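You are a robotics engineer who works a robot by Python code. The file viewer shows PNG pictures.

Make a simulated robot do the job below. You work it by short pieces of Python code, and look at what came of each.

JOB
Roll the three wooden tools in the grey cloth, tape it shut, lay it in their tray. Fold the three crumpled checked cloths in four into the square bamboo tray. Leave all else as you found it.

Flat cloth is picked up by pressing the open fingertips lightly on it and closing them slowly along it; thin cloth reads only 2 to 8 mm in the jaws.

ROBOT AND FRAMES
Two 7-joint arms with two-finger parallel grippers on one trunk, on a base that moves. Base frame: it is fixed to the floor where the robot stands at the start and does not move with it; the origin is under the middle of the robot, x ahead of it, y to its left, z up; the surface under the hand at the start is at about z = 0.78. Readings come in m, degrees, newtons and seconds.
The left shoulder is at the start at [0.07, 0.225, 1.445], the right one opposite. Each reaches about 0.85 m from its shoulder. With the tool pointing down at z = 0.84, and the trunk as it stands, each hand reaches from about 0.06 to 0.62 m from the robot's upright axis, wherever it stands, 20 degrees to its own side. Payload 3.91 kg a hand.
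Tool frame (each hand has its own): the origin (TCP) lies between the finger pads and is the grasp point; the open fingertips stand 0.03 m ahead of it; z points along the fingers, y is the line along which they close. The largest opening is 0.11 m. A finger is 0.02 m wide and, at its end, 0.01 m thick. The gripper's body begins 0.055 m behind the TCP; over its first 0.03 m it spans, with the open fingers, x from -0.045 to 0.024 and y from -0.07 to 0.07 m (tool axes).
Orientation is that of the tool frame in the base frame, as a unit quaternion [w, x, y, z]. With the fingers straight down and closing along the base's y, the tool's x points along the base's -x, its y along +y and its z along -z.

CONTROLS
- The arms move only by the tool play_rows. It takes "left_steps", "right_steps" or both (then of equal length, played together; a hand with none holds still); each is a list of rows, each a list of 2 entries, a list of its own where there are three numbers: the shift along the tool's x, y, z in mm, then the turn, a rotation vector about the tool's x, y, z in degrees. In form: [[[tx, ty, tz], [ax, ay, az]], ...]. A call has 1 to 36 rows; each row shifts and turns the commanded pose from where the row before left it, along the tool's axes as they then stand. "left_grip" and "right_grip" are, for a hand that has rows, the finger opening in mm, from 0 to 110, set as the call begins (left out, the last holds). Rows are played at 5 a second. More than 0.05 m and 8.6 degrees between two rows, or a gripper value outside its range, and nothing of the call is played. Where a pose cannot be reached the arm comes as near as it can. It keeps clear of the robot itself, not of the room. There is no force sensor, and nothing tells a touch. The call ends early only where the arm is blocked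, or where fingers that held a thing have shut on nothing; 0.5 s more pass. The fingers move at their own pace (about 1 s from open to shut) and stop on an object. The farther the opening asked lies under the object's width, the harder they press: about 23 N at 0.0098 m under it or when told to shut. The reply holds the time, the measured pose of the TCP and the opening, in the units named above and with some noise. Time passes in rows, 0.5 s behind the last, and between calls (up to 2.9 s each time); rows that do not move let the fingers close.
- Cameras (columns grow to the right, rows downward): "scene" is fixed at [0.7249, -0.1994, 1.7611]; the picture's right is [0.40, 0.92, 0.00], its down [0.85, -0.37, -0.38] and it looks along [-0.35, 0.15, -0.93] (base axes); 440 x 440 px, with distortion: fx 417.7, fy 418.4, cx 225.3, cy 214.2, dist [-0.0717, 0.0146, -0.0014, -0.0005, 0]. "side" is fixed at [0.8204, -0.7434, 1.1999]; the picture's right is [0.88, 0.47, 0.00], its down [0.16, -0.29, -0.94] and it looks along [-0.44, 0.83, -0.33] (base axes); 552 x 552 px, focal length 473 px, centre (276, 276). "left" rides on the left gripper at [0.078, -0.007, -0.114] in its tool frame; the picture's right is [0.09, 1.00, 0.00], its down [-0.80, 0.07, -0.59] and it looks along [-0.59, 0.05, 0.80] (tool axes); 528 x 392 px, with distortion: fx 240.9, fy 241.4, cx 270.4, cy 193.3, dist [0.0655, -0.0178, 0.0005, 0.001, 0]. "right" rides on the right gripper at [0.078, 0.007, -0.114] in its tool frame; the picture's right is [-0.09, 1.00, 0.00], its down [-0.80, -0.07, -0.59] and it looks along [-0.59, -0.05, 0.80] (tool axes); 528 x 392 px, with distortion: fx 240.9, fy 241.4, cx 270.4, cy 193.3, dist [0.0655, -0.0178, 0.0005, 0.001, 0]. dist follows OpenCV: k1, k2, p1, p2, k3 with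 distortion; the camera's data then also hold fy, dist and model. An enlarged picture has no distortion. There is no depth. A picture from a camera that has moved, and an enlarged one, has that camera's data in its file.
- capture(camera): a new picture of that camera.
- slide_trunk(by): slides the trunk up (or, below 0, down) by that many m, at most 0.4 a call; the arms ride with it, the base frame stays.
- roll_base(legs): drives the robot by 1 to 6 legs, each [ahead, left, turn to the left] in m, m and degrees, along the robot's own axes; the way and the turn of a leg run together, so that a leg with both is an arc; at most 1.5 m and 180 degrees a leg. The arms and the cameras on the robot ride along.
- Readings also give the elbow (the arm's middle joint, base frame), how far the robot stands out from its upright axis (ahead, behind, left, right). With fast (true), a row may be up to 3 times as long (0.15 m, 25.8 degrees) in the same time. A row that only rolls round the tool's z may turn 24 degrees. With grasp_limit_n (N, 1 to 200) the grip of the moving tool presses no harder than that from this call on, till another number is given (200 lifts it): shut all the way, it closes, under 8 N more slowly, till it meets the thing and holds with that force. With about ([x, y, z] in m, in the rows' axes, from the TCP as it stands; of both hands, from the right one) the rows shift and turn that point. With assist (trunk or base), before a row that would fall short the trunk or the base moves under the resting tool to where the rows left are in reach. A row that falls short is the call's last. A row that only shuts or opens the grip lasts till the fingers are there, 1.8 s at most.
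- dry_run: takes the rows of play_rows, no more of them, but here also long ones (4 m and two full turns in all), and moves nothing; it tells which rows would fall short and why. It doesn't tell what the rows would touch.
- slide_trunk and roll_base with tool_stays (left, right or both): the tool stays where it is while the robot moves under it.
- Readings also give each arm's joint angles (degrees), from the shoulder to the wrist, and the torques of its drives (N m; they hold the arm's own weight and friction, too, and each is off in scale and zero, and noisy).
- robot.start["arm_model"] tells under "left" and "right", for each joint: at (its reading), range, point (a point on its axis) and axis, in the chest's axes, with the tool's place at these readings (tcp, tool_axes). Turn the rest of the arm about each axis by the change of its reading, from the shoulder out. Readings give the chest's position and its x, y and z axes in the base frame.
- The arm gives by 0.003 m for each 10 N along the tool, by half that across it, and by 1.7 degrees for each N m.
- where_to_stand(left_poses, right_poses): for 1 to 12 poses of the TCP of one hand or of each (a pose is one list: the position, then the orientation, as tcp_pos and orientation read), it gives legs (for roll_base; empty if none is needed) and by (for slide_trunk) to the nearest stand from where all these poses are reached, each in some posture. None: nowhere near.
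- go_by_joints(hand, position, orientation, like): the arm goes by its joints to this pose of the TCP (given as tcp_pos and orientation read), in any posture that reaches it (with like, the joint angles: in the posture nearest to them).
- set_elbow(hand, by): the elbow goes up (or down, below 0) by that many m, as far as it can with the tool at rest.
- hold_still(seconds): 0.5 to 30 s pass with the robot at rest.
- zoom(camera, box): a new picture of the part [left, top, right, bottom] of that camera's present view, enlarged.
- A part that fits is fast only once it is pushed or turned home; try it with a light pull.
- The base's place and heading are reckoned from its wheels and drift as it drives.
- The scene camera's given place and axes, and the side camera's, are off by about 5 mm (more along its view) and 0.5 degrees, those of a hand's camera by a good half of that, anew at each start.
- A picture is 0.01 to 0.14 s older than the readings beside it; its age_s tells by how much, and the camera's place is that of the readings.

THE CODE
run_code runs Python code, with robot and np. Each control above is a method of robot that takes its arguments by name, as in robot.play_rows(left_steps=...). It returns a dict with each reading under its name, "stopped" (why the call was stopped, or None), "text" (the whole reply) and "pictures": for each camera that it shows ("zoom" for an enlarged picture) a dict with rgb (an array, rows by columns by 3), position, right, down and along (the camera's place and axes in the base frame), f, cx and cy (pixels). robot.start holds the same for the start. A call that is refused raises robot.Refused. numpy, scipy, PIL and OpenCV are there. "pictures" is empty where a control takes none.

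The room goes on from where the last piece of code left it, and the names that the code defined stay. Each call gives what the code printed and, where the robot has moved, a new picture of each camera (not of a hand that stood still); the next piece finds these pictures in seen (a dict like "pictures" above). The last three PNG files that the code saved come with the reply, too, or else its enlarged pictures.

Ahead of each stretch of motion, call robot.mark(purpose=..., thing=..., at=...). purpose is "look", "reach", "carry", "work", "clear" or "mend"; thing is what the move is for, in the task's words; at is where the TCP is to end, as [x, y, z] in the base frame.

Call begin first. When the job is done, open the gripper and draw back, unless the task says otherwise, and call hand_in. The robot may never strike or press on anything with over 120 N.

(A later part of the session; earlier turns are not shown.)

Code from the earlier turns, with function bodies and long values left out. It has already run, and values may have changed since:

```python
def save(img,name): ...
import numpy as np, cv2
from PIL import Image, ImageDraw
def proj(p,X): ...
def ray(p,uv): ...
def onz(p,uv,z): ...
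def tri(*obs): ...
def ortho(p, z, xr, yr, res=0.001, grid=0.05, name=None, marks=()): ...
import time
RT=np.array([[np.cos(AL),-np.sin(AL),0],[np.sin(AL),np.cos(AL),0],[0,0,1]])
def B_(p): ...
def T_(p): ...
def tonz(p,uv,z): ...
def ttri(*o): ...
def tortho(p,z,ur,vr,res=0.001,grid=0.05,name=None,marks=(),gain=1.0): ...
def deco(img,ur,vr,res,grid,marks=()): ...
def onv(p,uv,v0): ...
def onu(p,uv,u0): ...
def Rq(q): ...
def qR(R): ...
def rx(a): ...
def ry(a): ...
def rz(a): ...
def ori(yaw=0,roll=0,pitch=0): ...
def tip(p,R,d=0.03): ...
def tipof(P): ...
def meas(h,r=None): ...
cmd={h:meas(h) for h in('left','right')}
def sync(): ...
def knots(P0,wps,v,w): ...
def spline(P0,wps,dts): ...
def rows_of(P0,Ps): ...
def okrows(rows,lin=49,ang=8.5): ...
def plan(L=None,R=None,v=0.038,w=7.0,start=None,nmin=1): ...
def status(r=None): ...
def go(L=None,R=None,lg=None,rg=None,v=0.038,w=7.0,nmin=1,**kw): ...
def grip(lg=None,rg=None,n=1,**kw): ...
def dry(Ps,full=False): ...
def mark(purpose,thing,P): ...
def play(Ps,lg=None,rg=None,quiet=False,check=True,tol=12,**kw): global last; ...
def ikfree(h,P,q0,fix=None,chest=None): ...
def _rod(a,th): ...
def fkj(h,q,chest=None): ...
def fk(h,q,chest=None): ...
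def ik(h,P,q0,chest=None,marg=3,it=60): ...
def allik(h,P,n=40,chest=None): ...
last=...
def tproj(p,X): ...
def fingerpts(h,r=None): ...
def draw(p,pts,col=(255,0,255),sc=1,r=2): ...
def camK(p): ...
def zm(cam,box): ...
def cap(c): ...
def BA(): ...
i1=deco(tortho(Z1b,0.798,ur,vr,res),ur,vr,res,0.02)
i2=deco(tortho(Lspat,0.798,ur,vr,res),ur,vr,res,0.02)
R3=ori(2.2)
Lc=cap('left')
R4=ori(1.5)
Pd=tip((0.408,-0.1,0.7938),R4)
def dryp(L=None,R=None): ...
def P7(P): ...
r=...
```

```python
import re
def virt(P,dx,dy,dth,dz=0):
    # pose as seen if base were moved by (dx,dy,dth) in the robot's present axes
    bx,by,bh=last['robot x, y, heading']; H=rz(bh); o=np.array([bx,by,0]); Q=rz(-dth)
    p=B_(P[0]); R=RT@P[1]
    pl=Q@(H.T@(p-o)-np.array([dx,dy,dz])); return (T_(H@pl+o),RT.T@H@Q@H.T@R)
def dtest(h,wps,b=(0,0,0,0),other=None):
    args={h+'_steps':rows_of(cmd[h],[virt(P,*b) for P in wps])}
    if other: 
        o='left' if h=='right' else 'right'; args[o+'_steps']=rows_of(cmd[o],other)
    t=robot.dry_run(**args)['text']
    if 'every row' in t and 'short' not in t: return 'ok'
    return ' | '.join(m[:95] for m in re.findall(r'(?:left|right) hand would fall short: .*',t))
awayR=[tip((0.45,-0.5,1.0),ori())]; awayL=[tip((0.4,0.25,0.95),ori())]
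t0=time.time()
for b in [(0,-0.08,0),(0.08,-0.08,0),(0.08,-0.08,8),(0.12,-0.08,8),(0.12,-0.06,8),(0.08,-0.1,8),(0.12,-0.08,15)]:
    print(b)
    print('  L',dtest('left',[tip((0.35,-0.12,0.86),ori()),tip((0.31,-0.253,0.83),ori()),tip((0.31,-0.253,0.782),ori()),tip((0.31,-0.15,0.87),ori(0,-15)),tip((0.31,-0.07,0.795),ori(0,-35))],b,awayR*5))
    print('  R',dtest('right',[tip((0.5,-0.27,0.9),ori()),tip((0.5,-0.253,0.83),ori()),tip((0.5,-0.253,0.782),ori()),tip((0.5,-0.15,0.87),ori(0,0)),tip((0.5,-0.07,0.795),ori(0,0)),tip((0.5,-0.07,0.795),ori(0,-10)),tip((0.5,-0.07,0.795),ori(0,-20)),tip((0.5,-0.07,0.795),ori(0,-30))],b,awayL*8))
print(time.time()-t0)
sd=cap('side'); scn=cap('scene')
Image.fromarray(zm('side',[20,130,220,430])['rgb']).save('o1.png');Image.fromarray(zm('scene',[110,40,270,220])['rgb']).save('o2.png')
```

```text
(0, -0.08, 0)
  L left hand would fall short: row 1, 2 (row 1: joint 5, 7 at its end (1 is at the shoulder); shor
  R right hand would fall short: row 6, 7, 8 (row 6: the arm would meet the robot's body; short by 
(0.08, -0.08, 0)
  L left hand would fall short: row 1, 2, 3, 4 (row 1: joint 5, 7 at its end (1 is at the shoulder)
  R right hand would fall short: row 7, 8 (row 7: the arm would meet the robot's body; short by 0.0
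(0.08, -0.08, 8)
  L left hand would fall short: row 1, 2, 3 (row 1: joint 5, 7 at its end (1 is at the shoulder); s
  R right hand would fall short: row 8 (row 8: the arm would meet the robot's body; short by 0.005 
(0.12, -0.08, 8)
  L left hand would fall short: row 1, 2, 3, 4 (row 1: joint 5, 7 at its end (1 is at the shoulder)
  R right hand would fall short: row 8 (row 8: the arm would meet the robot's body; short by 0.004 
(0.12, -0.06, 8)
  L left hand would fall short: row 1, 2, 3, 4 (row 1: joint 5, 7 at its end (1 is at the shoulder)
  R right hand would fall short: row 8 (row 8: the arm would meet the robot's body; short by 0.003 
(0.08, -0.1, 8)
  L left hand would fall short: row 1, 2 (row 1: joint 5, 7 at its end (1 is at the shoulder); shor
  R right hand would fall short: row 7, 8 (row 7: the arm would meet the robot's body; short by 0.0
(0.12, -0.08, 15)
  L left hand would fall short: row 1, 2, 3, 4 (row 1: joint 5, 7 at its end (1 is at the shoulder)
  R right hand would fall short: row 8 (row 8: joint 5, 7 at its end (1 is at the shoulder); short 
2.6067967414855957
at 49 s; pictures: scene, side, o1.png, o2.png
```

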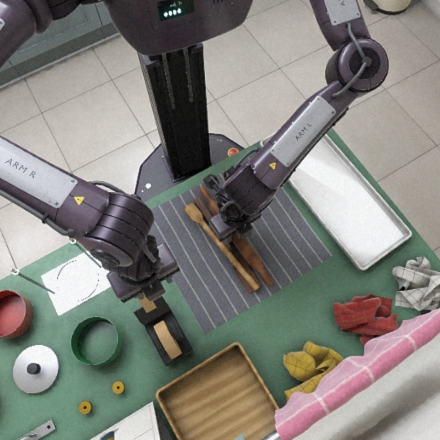

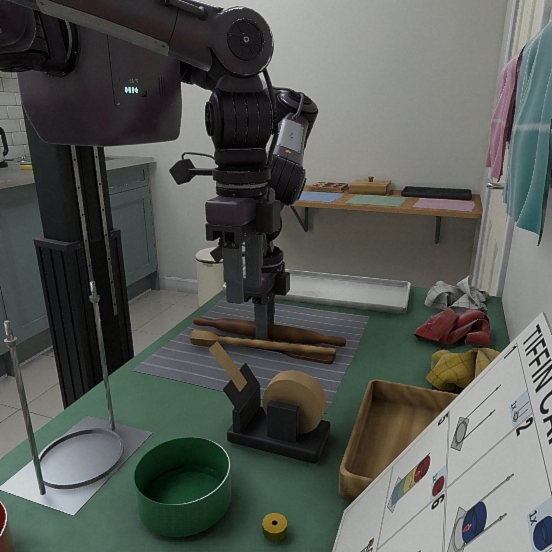

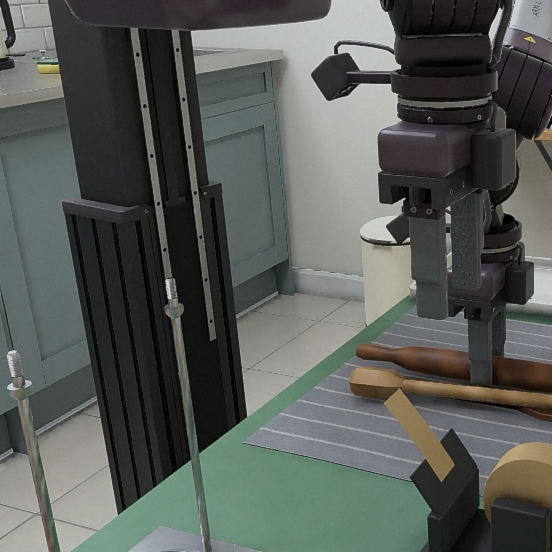

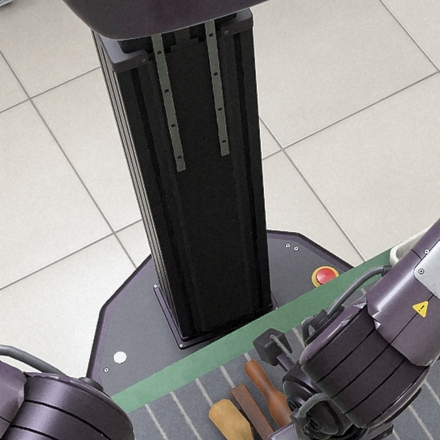

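```python
cs=zm('side',[20,130,220,430]);cc=zm('scene',[110,40,270,220])
print(tri((cs,(147,208)),(cc,(146,53))),tri((cs,(222,184)),(cc,(251,10))))
for b in [(0.08,-0.08,7.8),(0.10,-0.07,7.8),(0.08,-0.06,7.8),(0.10,-0.09,7.8)]:
    print(b)
    Y=-180
    print('  L180',dtest('left',[tip((0.38,-0.12,0.86),ori(-60)),tip((0.35,-0.12,0.86),ori(-120)),tip((0.31,-0.253,0.83),ori(Y)),tip((0.31,-0.253,0.782),ori(Y)),tip((0.31,-0.15,0.87),rx(-15)@ori(Y)),tip((0.31,-0.07,0.795),rx(-25)@ori(Y))],b,awayR*6))
    print('  L-20',dtest('left',[tip((0.38,-0.12,0.86),ori(-20)),tip((0.31,-0.253,0.83),ori(-20)),tip((0.31,-0.253,0.782),ori(-20)),tip((0.31,-0.15,0.87),ori(-20,-15)),tip((0.31,-0.07,0.795),ori(-20,-25))],b,awayR*5))
    print('  R180',dtest('right',[tip((0.5,-0.27,0.95),ori(-90)),tip((0.5,-0.253,0.83),ori(Y)),tip((0.5,-0.253,0.782),ori(Y)),tip((0.5,-0.15,0.87),ori(Y)),tip((0.5,-0.07,0.795),ori(Y)),tip((0.5,-0.07,0.795),rx(-10)@ori(Y)),tip((0.5,-0.07,0.795),rx(-20)@ori(Y)),tip((0.5,-0.07,0.795),rx(-30)@ori(Y))],b,awayL*8))
```

```text
(array([-0.0571, -0.0462,  0.9119]), [0.7, 0.7]) (array([-0.0621,  0.0796,  0.9147]), [3.1, 3.1])
(0.08, -0.08, 7.8)
  L180 left hand would fall short: row 3, 4 (row 3: the arm would meet the robot's body; short by 0.01
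  L-20 left hand would fall short: row 3 (row 3: the arm would meet the robot's body; short by 0.036 m
  R180 right hand would fall short: row 1, 2, 3, 4, 5, 6, 7, 8 (row 1: joint 5, 7 at its end (1 is at 
(0.1, -0.07, 7.8)
  L180 left hand would fall short: row 3, 4 (row 3: the arm would meet the robot's body; short by 0.02
  L-20 left hand would fall short: row 2, 3 (row 2: the arm would meet the robot's body; short by 0.01
  R180 right hand would fall short: row 1, 2, 3, 4, 5, 6, 7, 8 (row 1: joint 5, 7 at its end (1 is at 
(0.08, -0.06, 7.8)
  L180 left hand would fall short: row 3, 4 (row 3: the arm would meet the robot's body; short by 0.03
  L-20 left hand would fall short: row 2, 3 (row 2: the arm would meet the robot's body; short by 0.02
  R180 right hand would fall short: row 1, 2, 3, 4, 5, 6, 7, 8 (row 1: joint 5, 7 at its end (1 is at 
(0.1, -0.09, 7.8)
  L180 left hand would fall short: row 3 (row 3: the arm would meet the robot's body; short by 0.011 m
  L-20 ok
  R180 right hand would fall short: row 1, 2, 3, 4, 5, 6, 7, 8 (row 1: joint 5, 7 at its end (1 is at
at 49 s; pictures: scene, side, 133_zoom.png, 134_zoom.png
```

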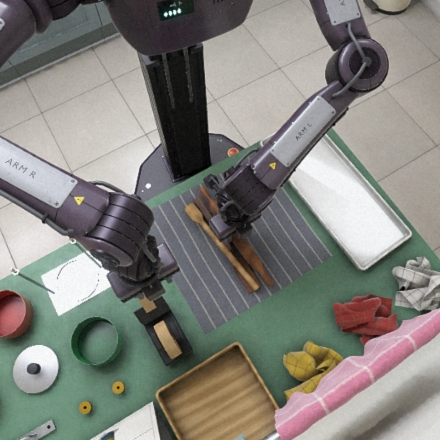

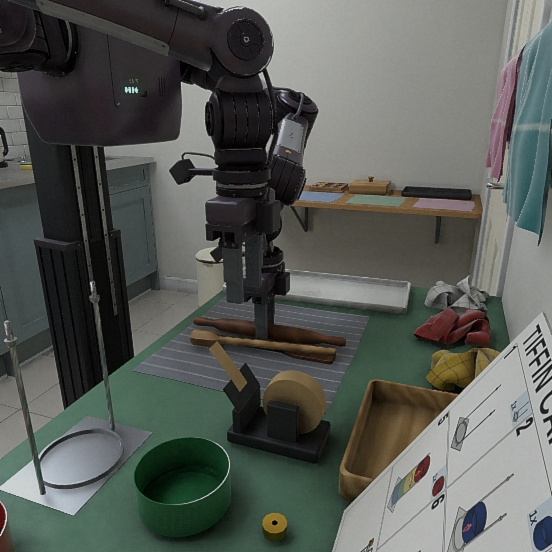

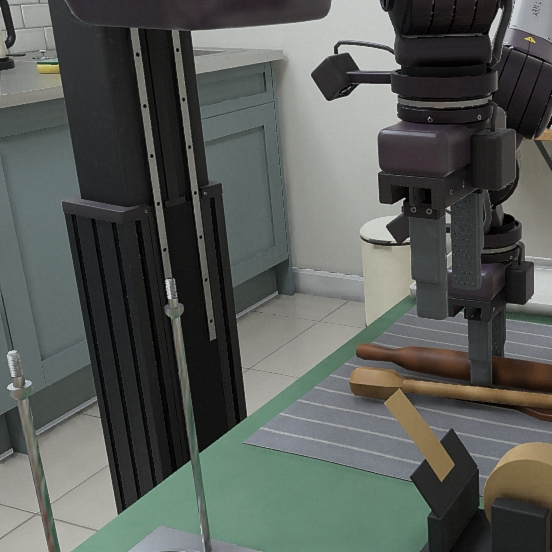

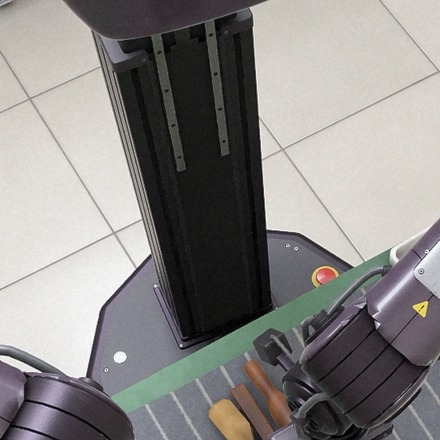

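```python
def short(s): 
    return s if s=='ok' else s.split('short: ')[1][:60]
for b in [(0.10,-0.11,7.8,0),(0.10,-0.11,7.8,0.06),(0.13,-0.10,7.8,0.06),(0.13,-0.10,7.8,0.1),(0.08,-0.11,7.8,0.04),(0.10,-0.12,7.8,0.04),(0.10,-0.10,0,0.04)]:
    print(b)
    print('  L0',short(dtest('left',[tip((0.38,-0.15,0.84),ori()),tip((0.32,-0.255,0.83),ori()),tip((0.32,-0.255,0.782),ori()),tip((0.32,-0.15,0.86),ori(0,-15)),tip((0.32,-0.07,0.795),ori(0,-25))],b,awayR*5)))
    print('  L-10',short(dtest('left',[tip((0.38,-0.15,0.84),ori(-10)),tip((0.32,-0.255,0.83),ori(-10)),tip((0.32,-0.255,0.782),ori(-10)),tip((0.32,-0.15,0.86),ori(-10,-15)),tip((0.32,-0.07,0.795),ori(-10,-25))],b,awayR*5)))
    print('  R',short(dtest('right',[tip((0.5,-0.27,0.9),ori()),tip((0.5,-0.253,0.83),ori()),tip((0.5,-0.253,0.782),ori()),tip((0.5,-0.15,0.86),ori(0,0)),tip((0.5,-0.07,0.795),ori(0,0)),tip((0.5,-0.07,0.795),ori(0,-10)),tip((0.5,-0.07,0.795),ori(0,-20)),tip((0.5,-0.07,0.795),ori(0,-30))],b,awayL*8)))
```

```text
(0.1, -0.11, 7.8, 0)
  L0 row 1, 2 (row 1: joint 5, 7 at its end (1 is at the shoulder
  L-10 row 2 (row 2: joint 5, 7 at its end (1 is at the shoulder); 
  R row 7, 8 (row 7: the arm would meet the robot's body; short 
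(0.1, -0.11, 7.8, 0.06)
  L0 ok
  L-10 ok
  R row 7, 8 (row 7: the arm would meet the robot's body; short 
(0.13, -0.1, 7.8, 0.06)
  L0 ok
  L-10 ok
  R row 7, 8 (row 7: the arm would meet the robot's body; short 
(0.13, -0.1, 7.8, 0.1)
  L0 row 3 (row 3: the arm would meet the robot's body; short by 
  L-10 row 3 (row 3: the arm would meet the robot's body; short by 
  R row 7, 8 (row 7: the arm would meet the robot's body; short 
(0.08, -0.11, 7.8, 0.04)
  L0 ok
  L-10 ok
  R row 7, 8 (row 7: the arm would meet the robot's body; short 
(0.1, -0.12, 7.8, 0.04)
  L0 ok
  L-10 ok
  R row 7, 8 (row 7: the arm would meet the robot's body; short 
(0.1, -0.1, 0, 0.04)
  L0 row 2 (row 2: joint 5, 7 at its end (1 is at the shoulder); 
  L-10 ok
  R row 6, 7, 8 (row 6: the arm would meet the robot's body; sho
at 49 s; pictures: scene, side
```

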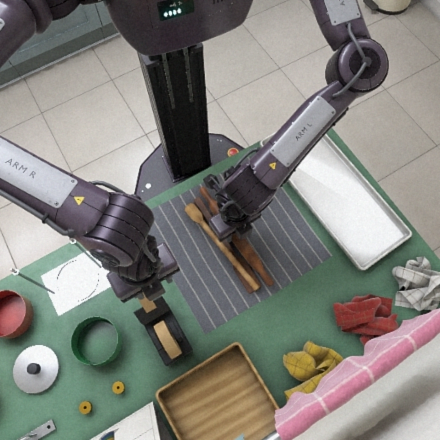

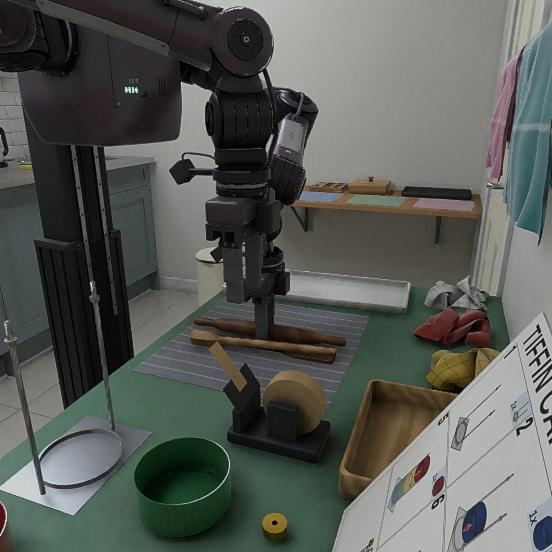

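```python
mark('clear','rolling pin',tip((0.408,-0.1,0.855),R4))
grip(lg=36,quiet=True)
last=robot.slide_trunk(by=0.06); sync(); status()
pre=zm('scene',[140,140,340,340])
mark('reach','grey cloth',tip((0.51,-0.16,0.855),R4))
last=robot.roll_base(legs=[[0.103,-0.112,7.8]]); print(last['text']); sync(); status()
sp=zm('scene',[140,140,340,340]); tortho(sp,0.795,(0.22,0.6),(-0.3,0.1),0.0005,0.02,'o2.png')
s=zm('side',[200,220,380,360]); Image.fromarray(draw(s,np.vstack([fingerpts('left'),fingerpts('right')]))).save('o3.png')
```

```text
left tip [ 0.4096 -0.0988  0.8543] err mm [0. 0. 0.] deg [0. 0. 0.] open 36.1 elb [0.37 0.17 1.24] q [  65    3 -100   70  -70  -20  166]
  right tip [ 0.4705 -0.3215  1.0292] err mm [0. 0. 0.] deg [0. 0. 0.] open 50.2 elb [ 0.23 -0.46  1.41] q [ 101   46 -115   93  -72    6  130]
  t 51.4 chest [0.0063, -0.0021, 1.3748] stopped None
time_s: 53.4
left_tcp_pos: [0.5315, -0.089, 0.8847]
left_orientation: [0.001, -0.15, 0.989, -0.002]
left_opening: 0.0361
left_joint angles: [64.8, 3.4, -100.1, 70.8, -70.0, -20.1, 165.6]
left_joint torques: [16.15, -1.7, 7.22, 2.33, -0.23, -0.05, -0.03]
left_elbow: [0.418, 0.163, 1.244]
right_tcp_pos: [0.6496, -0.2874, 1.0591]
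right_orientation: [0.001, -0.134, 0.991, 0.001]
right_opening: 0.0502
right_joint angles: [101.1, 45.6, -115.0, 93.6, -72.3, 6.4, 129.6]
right_joint torques: [16.73, -0.73, 7.68, -1.32, -0.22, -0.05, -0.06]
right_elbow: [0.455, -0.487, 1.409]
trunk travel left (down, up): [-0.87, 0.07]
robot x, y, heading: [0.1111, -0.1012, 7.7]
stands out: [0.56, 0.26, 0.29, 0.51]
chest position: [0.1176, -0.1052, 1.3748]
chest axes: [[0.9909, 0.1342, -0.0053], [-0.1342, 0.991, 0.0021], [0.0055, -0.0013, 1.0]]
  left tip [ 0.5146 -0.1604  0.8547] err mm [0. 0. 0.] deg [0. 0. 0.] open 36.1 elb [0.44 0.1  1.24] q [  65    3 -100   71  -70  -20  166]
  right tip [ 0.6046 -0.3728  1.0291] err mm [0. 0. 0.] deg [0. 0. 0.] open 50.2 elb [ 0.38 -0.54  1.41] q [ 101   46 -115   94  -72    6  130]
  t 53.4 chest [0.1176, -0.1052, 1.3748] stopped None
at 53 s; pictures: scene, right, left, side, o2.png, o3.png
```

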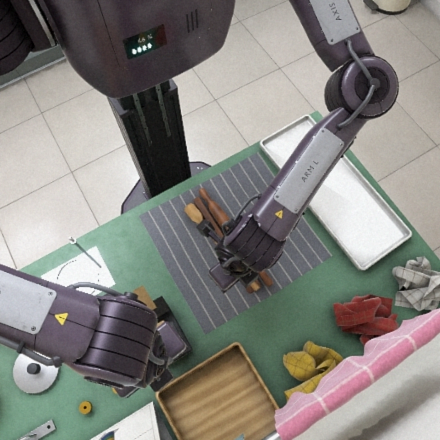

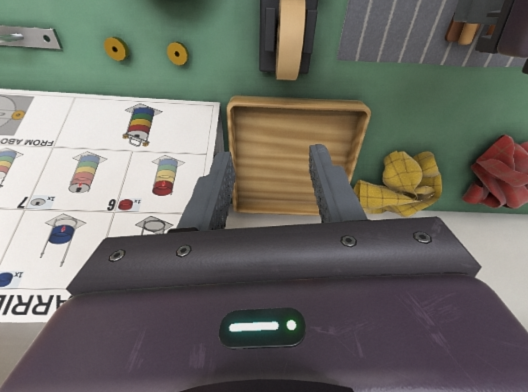

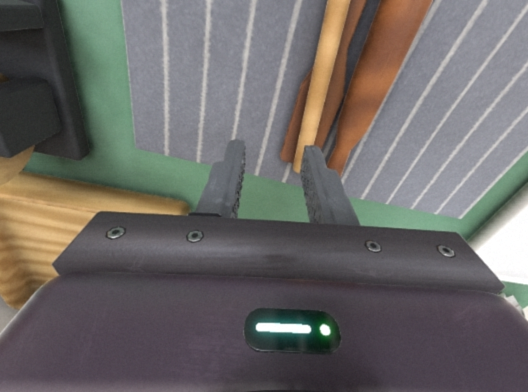

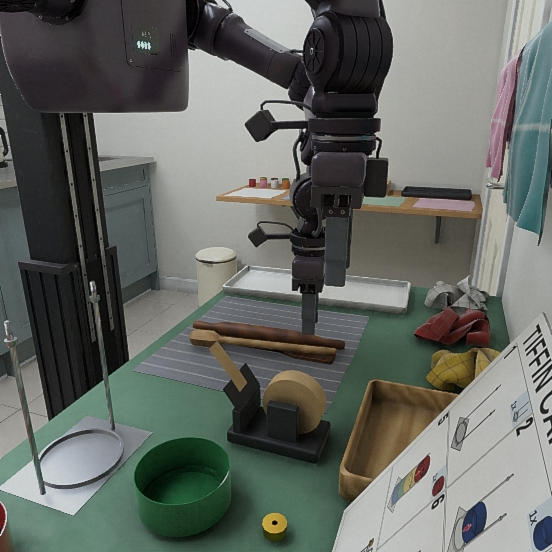

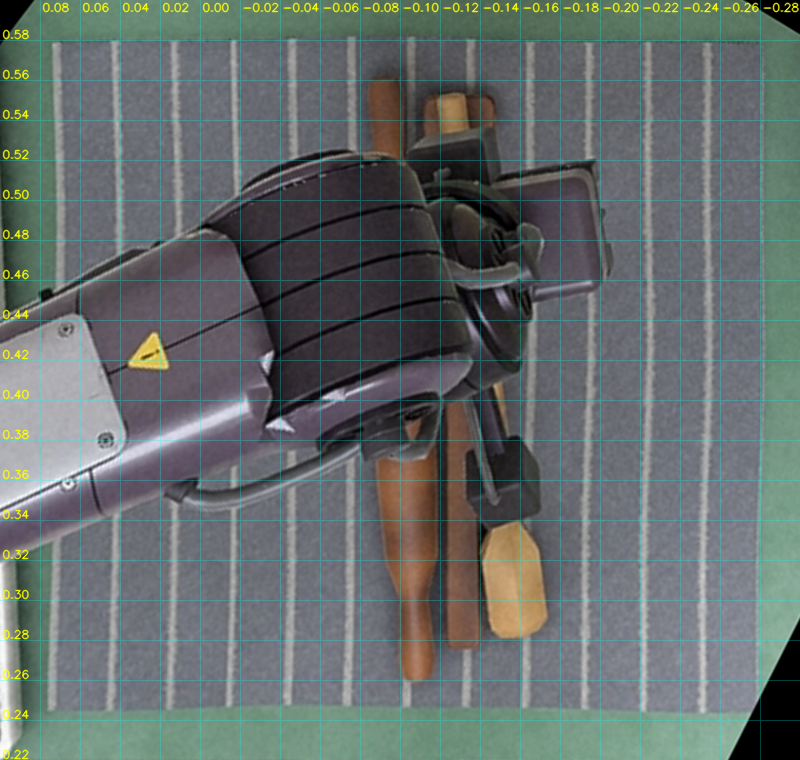

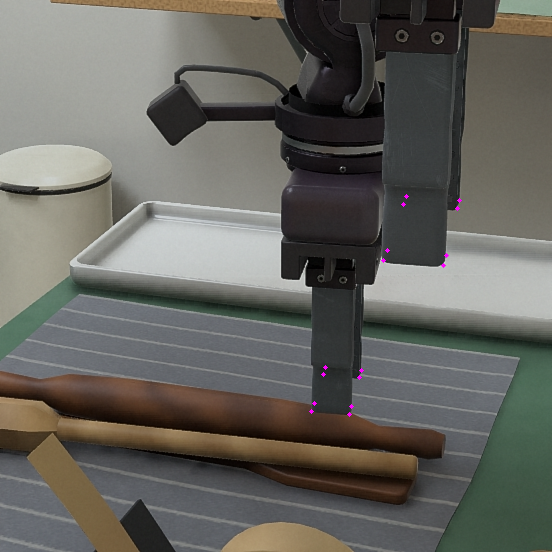

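```python
RB=cap('right'); LB=cap('left')
print('FR by left',tonz(LB,(134,152),0.7812),'FR by right',tonz(RB,(339,61),0.7812),'FL by left',tonz(LB,(460,219),0.7812))
tb=zm('right',[210,80,390,230]); cb=zm('right',[340,110,528,230])
tortho(RB,0.78,(0.55,0.9),(-0.65,0.15),0.0008,0.05,'o1.png')
Image.fromarray(tb['rgb']).save('o2.png');Image.fromarray(cb['rgb']).save('o3.png')
scb=zm('scene',[140,330,290,440]); sdb=zm('side',[330,360,480,510])
Image.fromarray(np.hstack([np.vstack([scb['rgb'],np.zeros((112,440,3),np.uint8)]),sdb['rgb']])).save('o3.png')
```

```text
FR by left [ 0.5822 -0.2832  0.7812] FR by right [ 0.5786 -0.2781  0.7812] FL by left [0.5765 0.0783 0.7812]
at 53 s; pictures: o1.png, o2.png, o3.png
```

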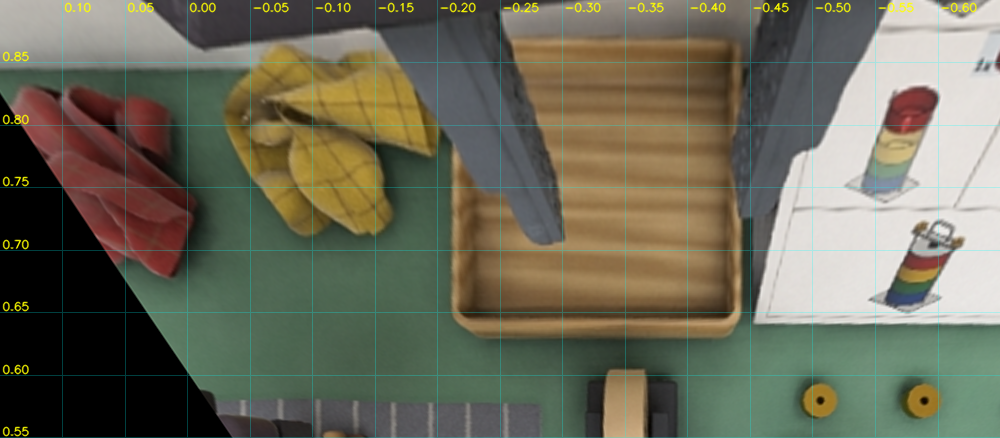

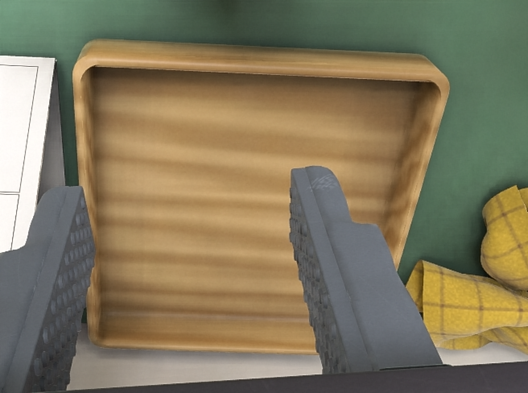

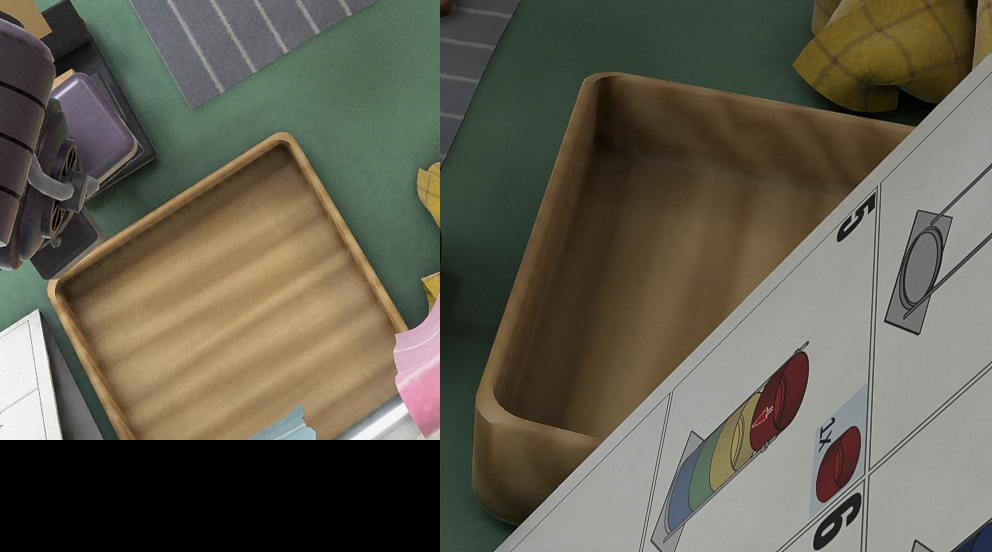

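```python
def force(h,r,r0):
    q=np.array(r[h+'_joint angles']); p,R,pts,axs=fkj(h,q); p=p+R[:,2]*0.03
    J=np.cross(axs,p-pts); dt=np.array(r[h+'_joint torques'])-np.array(r0[h+'_joint torques'])
    return np.round(-np.linalg.lstsq(J,dt,rcond=None)[0],1)
VL=-0.258
mark('reach','grey cloth',tip((0.315,VL,0.783),ori()))
go([tip((0.44,-0.2,0.85),ori(4)),tip((0.33,-0.25,0.83),ori()),tip((0.315,VL-0.001,0.797),ori())+(0.02,)],
   [tip((0.57,-0.30,0.99),ori(4)),tip((0.515,-0.257,0.89),ori()),tip((0.51,VL,0.797),ori())+(0.03,)],lg=34,rg=34)
r0=last
Lc=cap('left');Rc=cap('right')
i1=deco(tortho(Lc,0.782,(0.24,0.40),(-0.32,-0.18),0.0003),(0.24,0.40),(-0.32,-0.18),0.0003,0.01)
i2=deco(tortho(Rc,0.782,(0.44,0.60),(-0.32,-0.18),0.0003),(0.44,0.60),(-0.32,-0.18),0.0003,0.01)
Image.fromarray(np.hstack([i1[:530],i2[:530]])).save('o1.png')
```

```text
Traceback (most recent call last):
  File "code42", line 8, in <module>
    go([tip((0.44,-0.2,0.85),ori(4)),tip((0.33,-0.25,0.83),ori()),tip((0.315,VL-0.001,0.797),ori())+(0.02,)],
    ~~^^^^^^^^^^^^^^^^^^^^^^^^^^^^^^^^^^^^^^^^^^^^^^^^^^^^^^^^^^^^^^^^^^^^^^^^^^^^^^^^^^^^^^^^^^^^^^^^^^^^^^^
  File "code8", line 83, in go
    def go(L=None,R=None,lg=None,rg=None,v=0.038,w=7.0,nmin=1,**kw): return play(plan(L,R,v,w,nmin=nmin),lg,rg,**kw)
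                                                                            ~~~~^^^^^^^^^^^^^^^^^^^^^^^^^^^^^^^^^^^^
  File "code11", line 8, in play
    if 'every row is in reach' not in r['text'] or 'short' in r['text']: raise RuntimeError('DRY: '+r['text'])
                                                                         ^^^^^^^^^^^^^^^^^^^^^^^^^^^^^^^^^^^^^
RuntimeError: DRY: left hand would fall short: row 6 (row 6: the arm would meet the other arm; short by 0.022 m and 1.0 degrees; another posture of the arm reaches the last pose; with assist the robot looks for a place from which the rows are in reach)
right hand would fall short: row 5, 6 (row 5: the arm would meet the other arm; short by 0.02 m and 1.0 degrees; the last pose is in reach with the trunk moved by -0.05 m; with assist the robot looks for a place from which the rows are in reach)
at 53 s; pictures: scene, side
```

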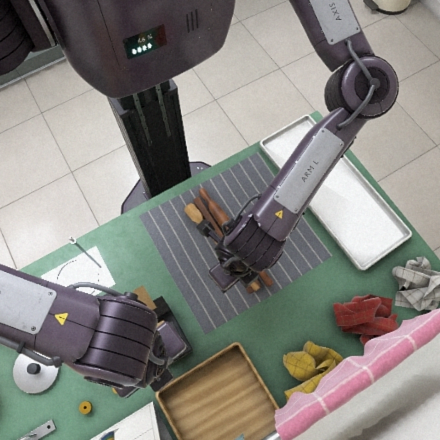

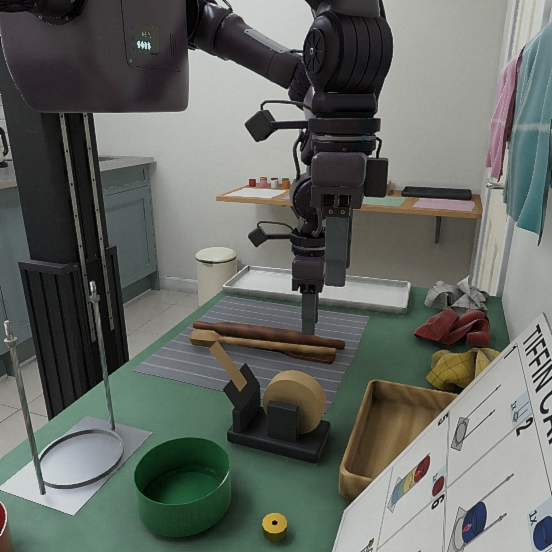

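```python
go([tip((0.39,-0.2,0.85),ori(3)),tip((0.318,-0.25,0.825),ori()),tip((0.312,VL-0.001,0.797),ori())+(0.02,)],
   [tip((0.585,-0.32,0.99),ori(5)),tip((0.535,-0.258,0.885),ori()),tip((0.513,VL,0.797),ori())+(0.03,)],lg=34,rg=34)
r0=last
Lc=cap('left');Rc=cap('right')
i1=deco(tortho(Lc,0.782,(0.24,0.40),(-0.32,-0.18),0.0003),(0.24,0.40),(-0.32,-0.18),0.0003,0.01)
i2=deco(tortho(Rc,0.782,(0.44,0.60),(-0.32,-0.18),0.0003),(0.44,0.60),(-0.32,-0.18),0.0003,0.01)
Image.fromarray(np.hstack([i1[:530],i2[:530]])).save('o1.png')
```

```text
left tip [ 0.3122 -0.259   0.7974] err mm [0.2 0.  0.4] deg [0.  0.1 0.2] open 33.1 elb [0.34 0.04 1.14] q [ 36 -10 -94  69 -71 -51 162]
  right tip [ 0.5123 -0.2573  0.7967] err mm [-0.7  0.8 -0.3] deg [-0.1  0.1  0.1] open 34.2 elb [ 0.42 -0.46  1.28] q [  71   26 -121   83  -50  -13  147]
  t 56.2 chest [0.115, -0.1044, 1.3753] stopped None
at 56 s; pictures: scene, right, left, side, o1.png
```

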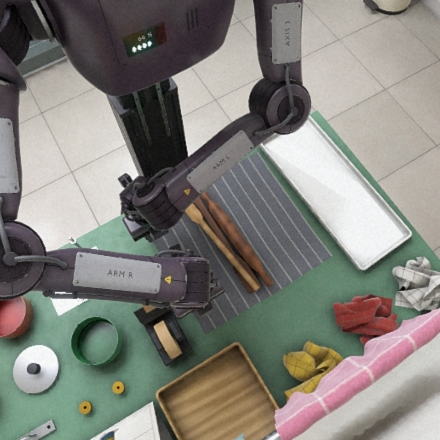

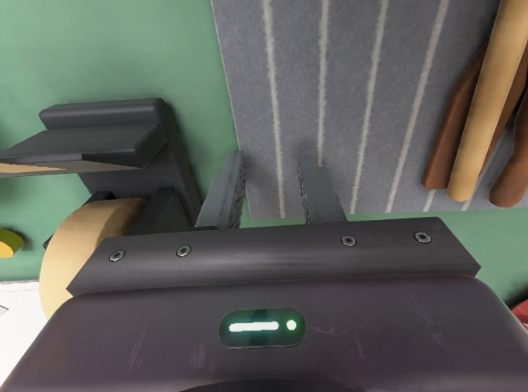

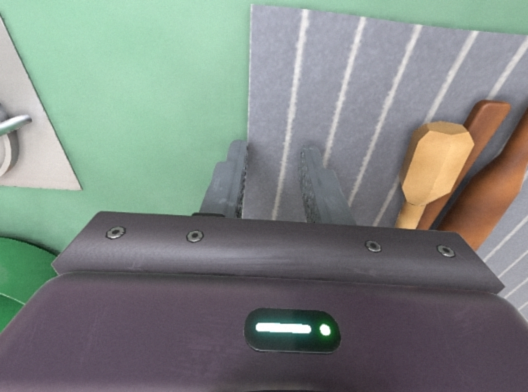

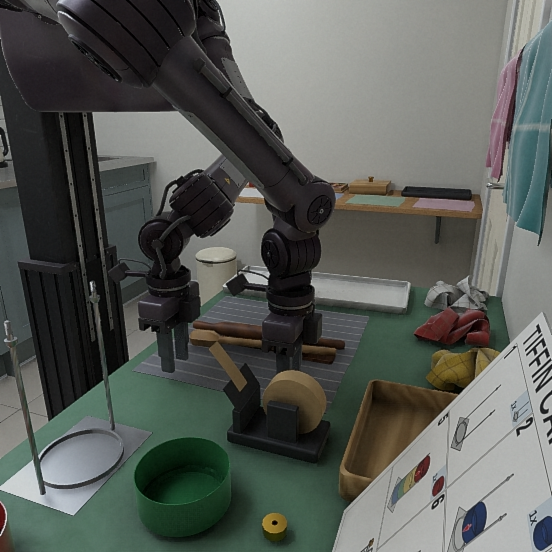

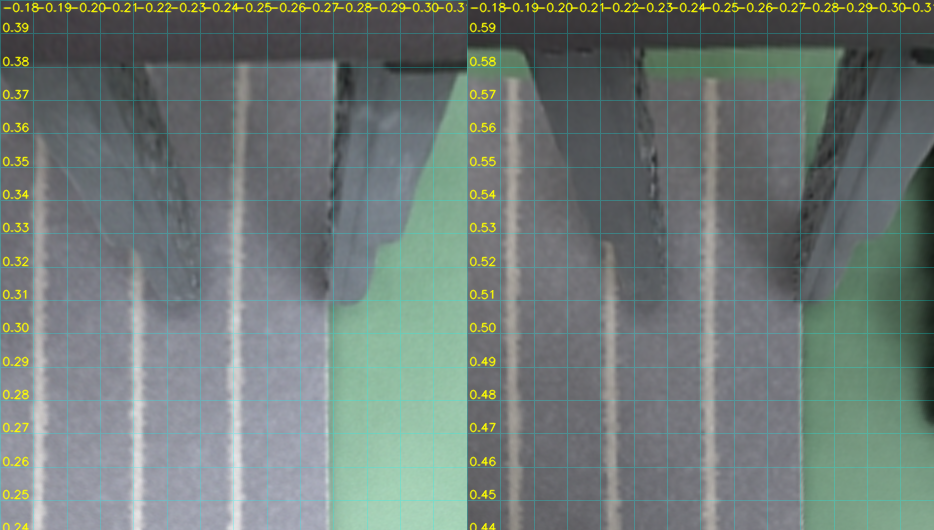

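```python
go([tip((0.312,-0.256,0.781),ori())],[tip((0.513,-0.257,0.781),ori())],v=0.006)
for h in cmd: print(h,force(h,last,r0))
```

```text
left tip [ 0.3115 -0.256   0.7817] err mm [-0.5  0.1  0.7] deg [-0.1  0.1  0.2] open 33.1 elb [0.32 0.04 1.12] q [ 32  -8 -91  67 -67 -55 154]
  right tip [ 0.5117 -0.2566  0.7819] err mm [-1.3  0.5  0.9] deg [-0.1  0.1 -0.1] open 34.2 elb [ 0.42 -0.46  1.26] q [  68   26 -118   80  -50  -14  145]
  t 57.6 chest [0.1146, -0.1043, 1.3744] stopped None
left [ 1.8 -0.6  1.1]
right [0.5 0.3 0.3]
at 58 s; pictures: scene, right, left, side
```

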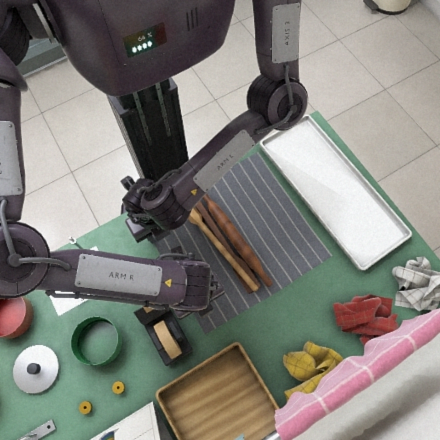

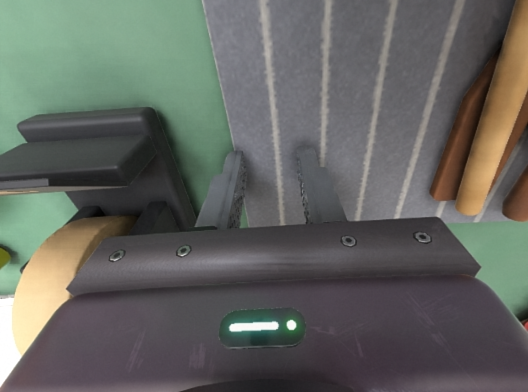

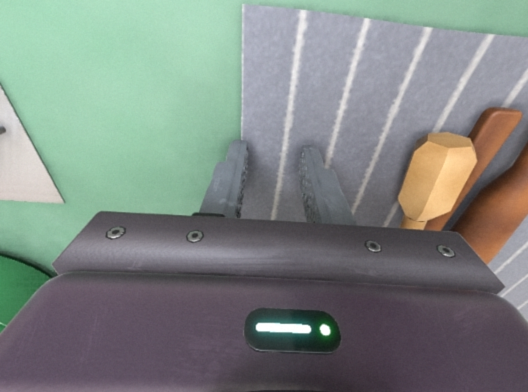

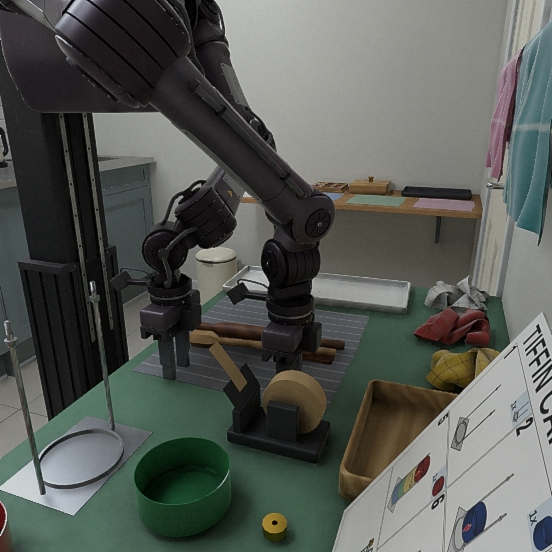

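```python
mark('work','grey cloth',tip((0.312,-0.256,0.78),ori()))
go([tip((0.312,-0.256,0.7798),ori())],[tip((0.513,-0.257,0.7798),ori())],v=0.006)
for h in cmd: print(h,force(h,last,r0))
grip(lg=0,rg=0,grasp_limit_n=15)
a=zm('left',[170,60,390,220]);b=zm('right',[170,60,390,220]);s=zm('side',[120,310,350,420])
```

```text
left tip [ 0.3116 -0.2563  0.7816] err mm [-0.4 -0.3  1.8] deg [-0.1  0.   0.2] open 33.1 elb [0.31 0.05 1.12] q [ 30  -8 -88  67 -66 -58 151]
  right tip [ 0.5117 -0.2565  0.7818] err mm [-1.3  0.6  2. ] deg [-0.2  0.1 -0.1] open 34.2 elb [ 0.42 -0.46  1.26] q [  68   26 -118   80  -50  -14  145]
  t 58.2 chest [0.1138, -0.1039, 1.3745] stopped None
left [2.9 0.1 3.4]
right [ 0.1 -0.4  3.9]
  left tip [ 0.312  -0.2562  0.7815] err mm [-0.1 -0.2  1.7] deg [-0.  -0.2 -0.1] open 6.8 elb [0.31 0.05 1.12] q [ 30  -8 -88  67 -67 -58 151]
  right tip [ 0.5121 -0.2569  0.7818] err mm [-0.9 -0.1  2. ] deg [ 0.4  0.1 -0.2] open 6.8 elb [ 0.42 -0.46  1.26] q [  68   26 -118   80  -50  -14  144]
  t 60.1 chest [0.114, -0.1045, 1.3745] stopped None
at 60 s; pictures: scene, right, left, side, 196_zoom.png, 197_zoom.png, 198_zoom.png
```

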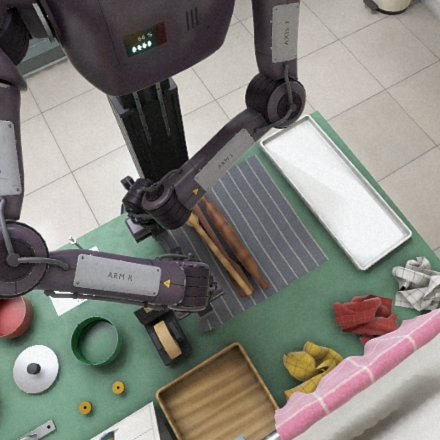

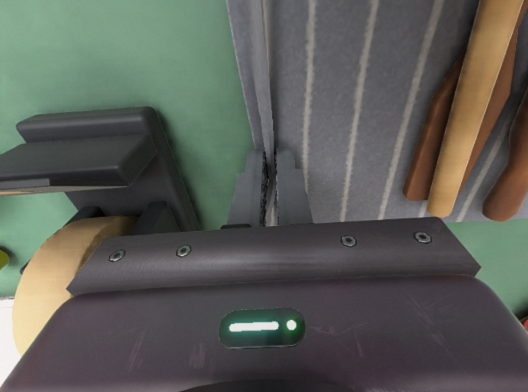

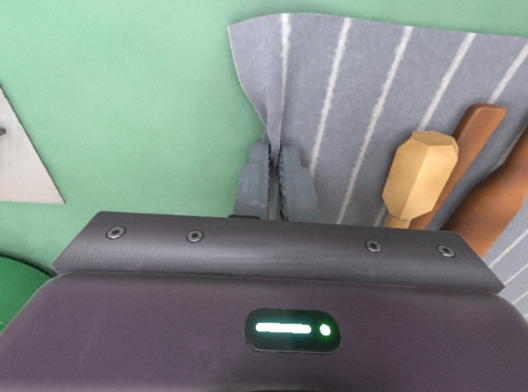

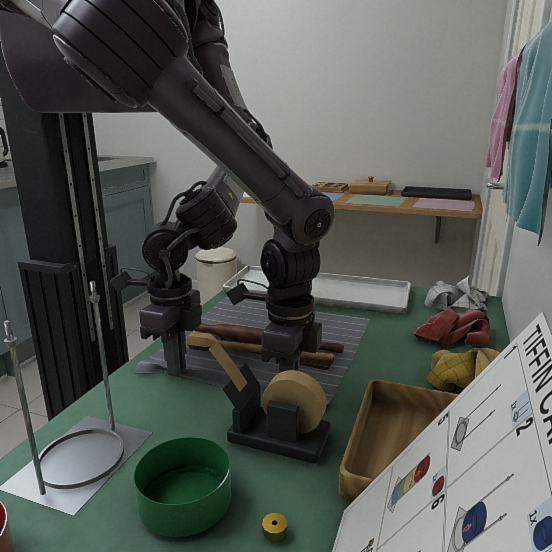

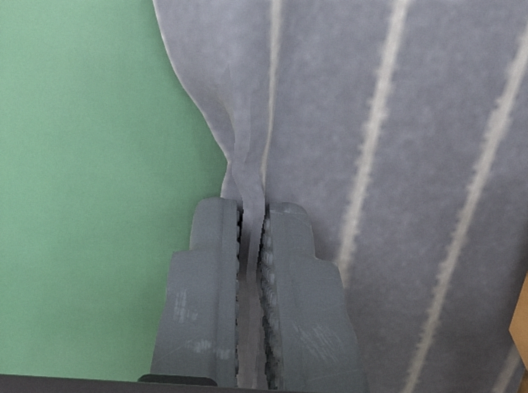

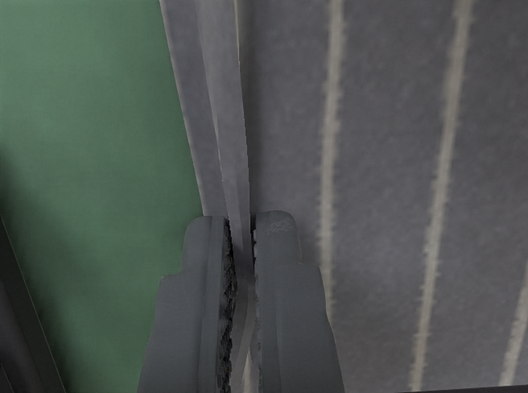

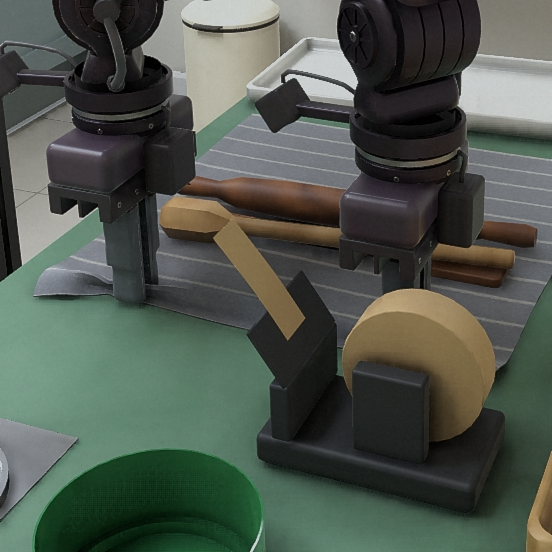

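```python
def rl(p,roll,yaw=0): return tip(p,rx(roll)@ori(yaw))
mark('work','grey cloth',rl((0.312,-0.1,0.83),-12))
go([rl((0.312,-0.24,0.815),0),rl((0.313,-0.195,0.85),-4),rl((0.314,-0.145,0.845),-9),rl((0.314,-0.10,0.83),-14)],
   [rl((0.513,-0.243,0.82),0),rl((0.513,-0.195,0.86),-3),rl((0.512,-0.14,0.855),-7),rl((0.512,-0.10,0.83),-10)],v=0.018,grasp_limit_n=25)
s=zm('side',[150,270,380,400])
```

```text
left tip [ 0.3136 -0.0983  0.8301] err mm [-0.5  1.6  0.1] deg [ 0.2 -0.1 -0.1] open 6.8 elb [0.17 0.25 1.11] q [ -1  31 -53 111 -55 -60 113]
  right tip [ 0.5108 -0.0989  0.8293] err mm [-1.3  1.  -0.6] deg [ 0.2 -0.1  0. ] open 6.8 elb [ 0.44 -0.29  1.26] q [  68   -6 -114   61  -71  -13  161]
  t 63.9 chest [0.114, -0.1016, 1.3748] stopped None
at 64 s; pictures: scene, right, left, side, 202_zoom.png
```

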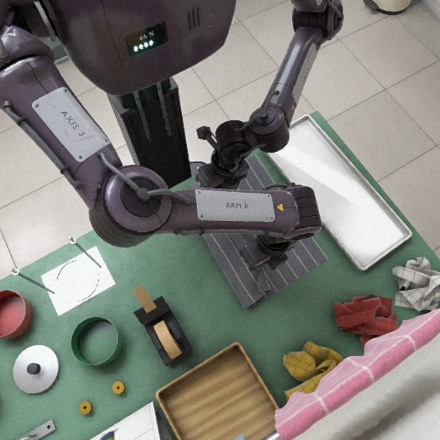

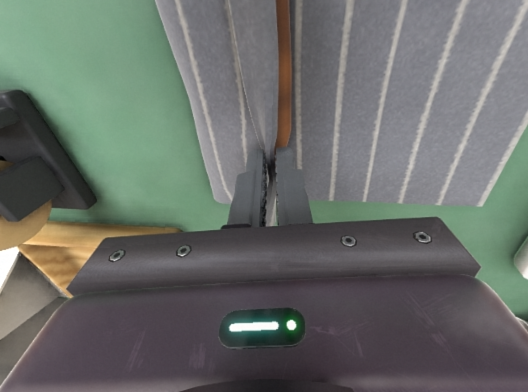

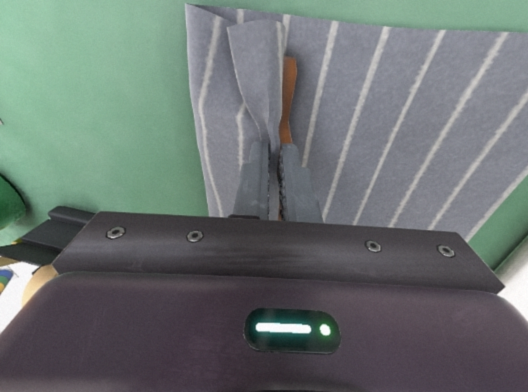

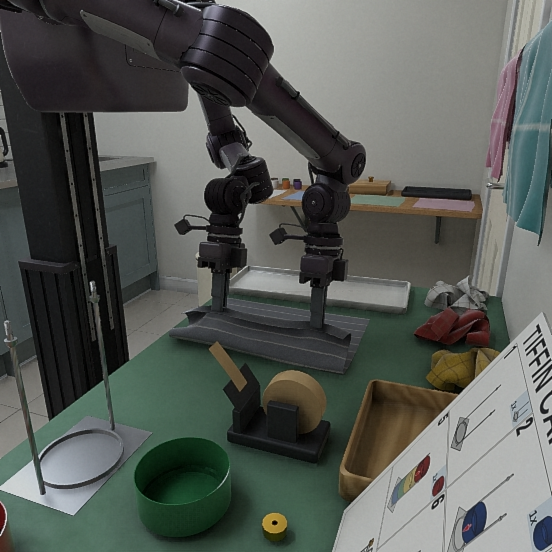

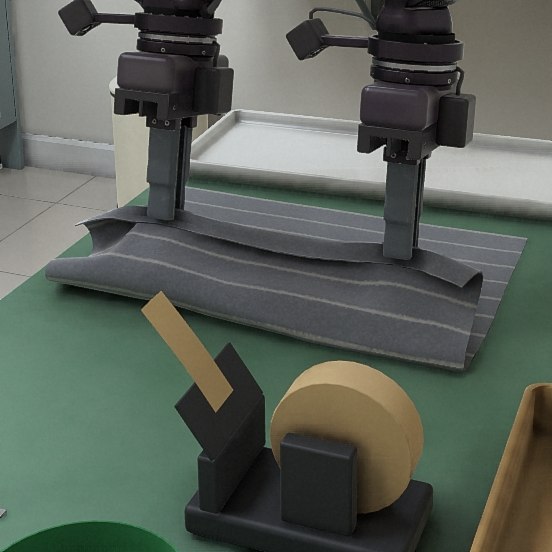

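```python
Lc=cap('left');Rc=cap('right')
def two(ps,z,ur,vr,res,grid,name='o1.png',gain=1.0,marks=()):
    ims=[deco(tortho(p,z,ur,vr,res,gain=gain),ur,vr,res,grid,marks) for p in ps]; Image.fromarray(np.hstack(ims)).save(name)
two([Lc,Rc],0.797,(0.22,0.6),(-0.22,0.06),0.0005,0.02)
print(onu(s,(47,272),0.24),onu(s,(465,367),0.578))
```

```text
[ 0.24   -0.1623  0.7964] [ 0.578  -0.1717  0.7868]
at 65 s; pictures: o1.png
```

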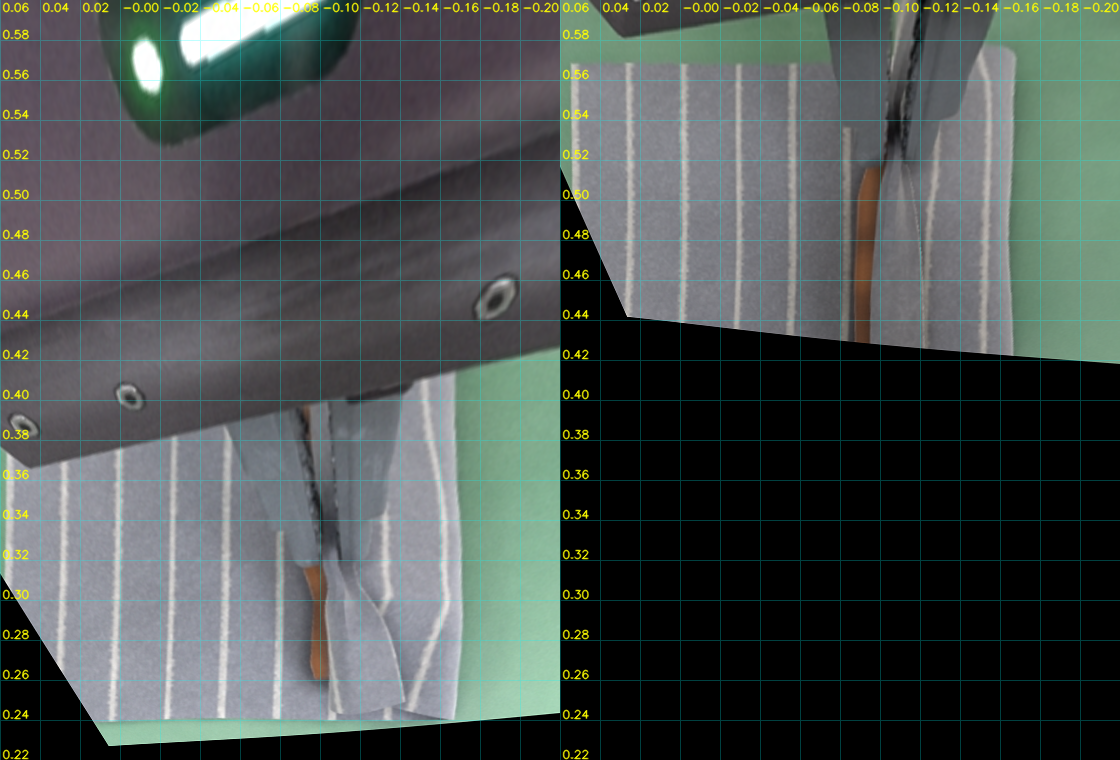

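```python
mark('work','grey cloth',rl((0.314,-0.068,0.79),-15))
go([rl((0.314,-0.062,0.817),-18),rl((0.314,-0.055,0.797),-18),rl((0.314,-0.068,0.790),-16)],
   [rl((0.512,-0.062,0.817),-7),rl((0.512,-0.055,0.797),-6),rl((0.512,-0.066,0.790),-7)],v=0.012)
s=zm('side',[150,270,380,400])
Lc=cap('left');Rc=cap('right')
two([Lc,Rc],0.797,(0.22,0.6),(-0.22,0.06),0.0005,0.02); Image.fromarray(s['rgb']).save('o2.png')
```

```text
left tip [ 0.3138 -0.0687  0.7887] err mm [-0.2 -0.5 -1.3] deg [-0.4 -0.1 -0.1] open 6.8 elb [0.16 0.28 1.13] q [ -3  38 -54 107 -41 -50 100]
  right tip [ 0.5111 -0.0642  0.7893] err mm [-0.8  1.8 -0.7] deg [ 0.   0.2 -0. ] open 6.8 elb [ 0.41 -0.26  1.22] q [  60  -12 -110   45  -67  -16  151]
  t 67.4 chest [0.1137, -0.1009, 1.3748] stopped None
at 67 s; pictures: scene, right, left, side, o1.png, o2.png
```

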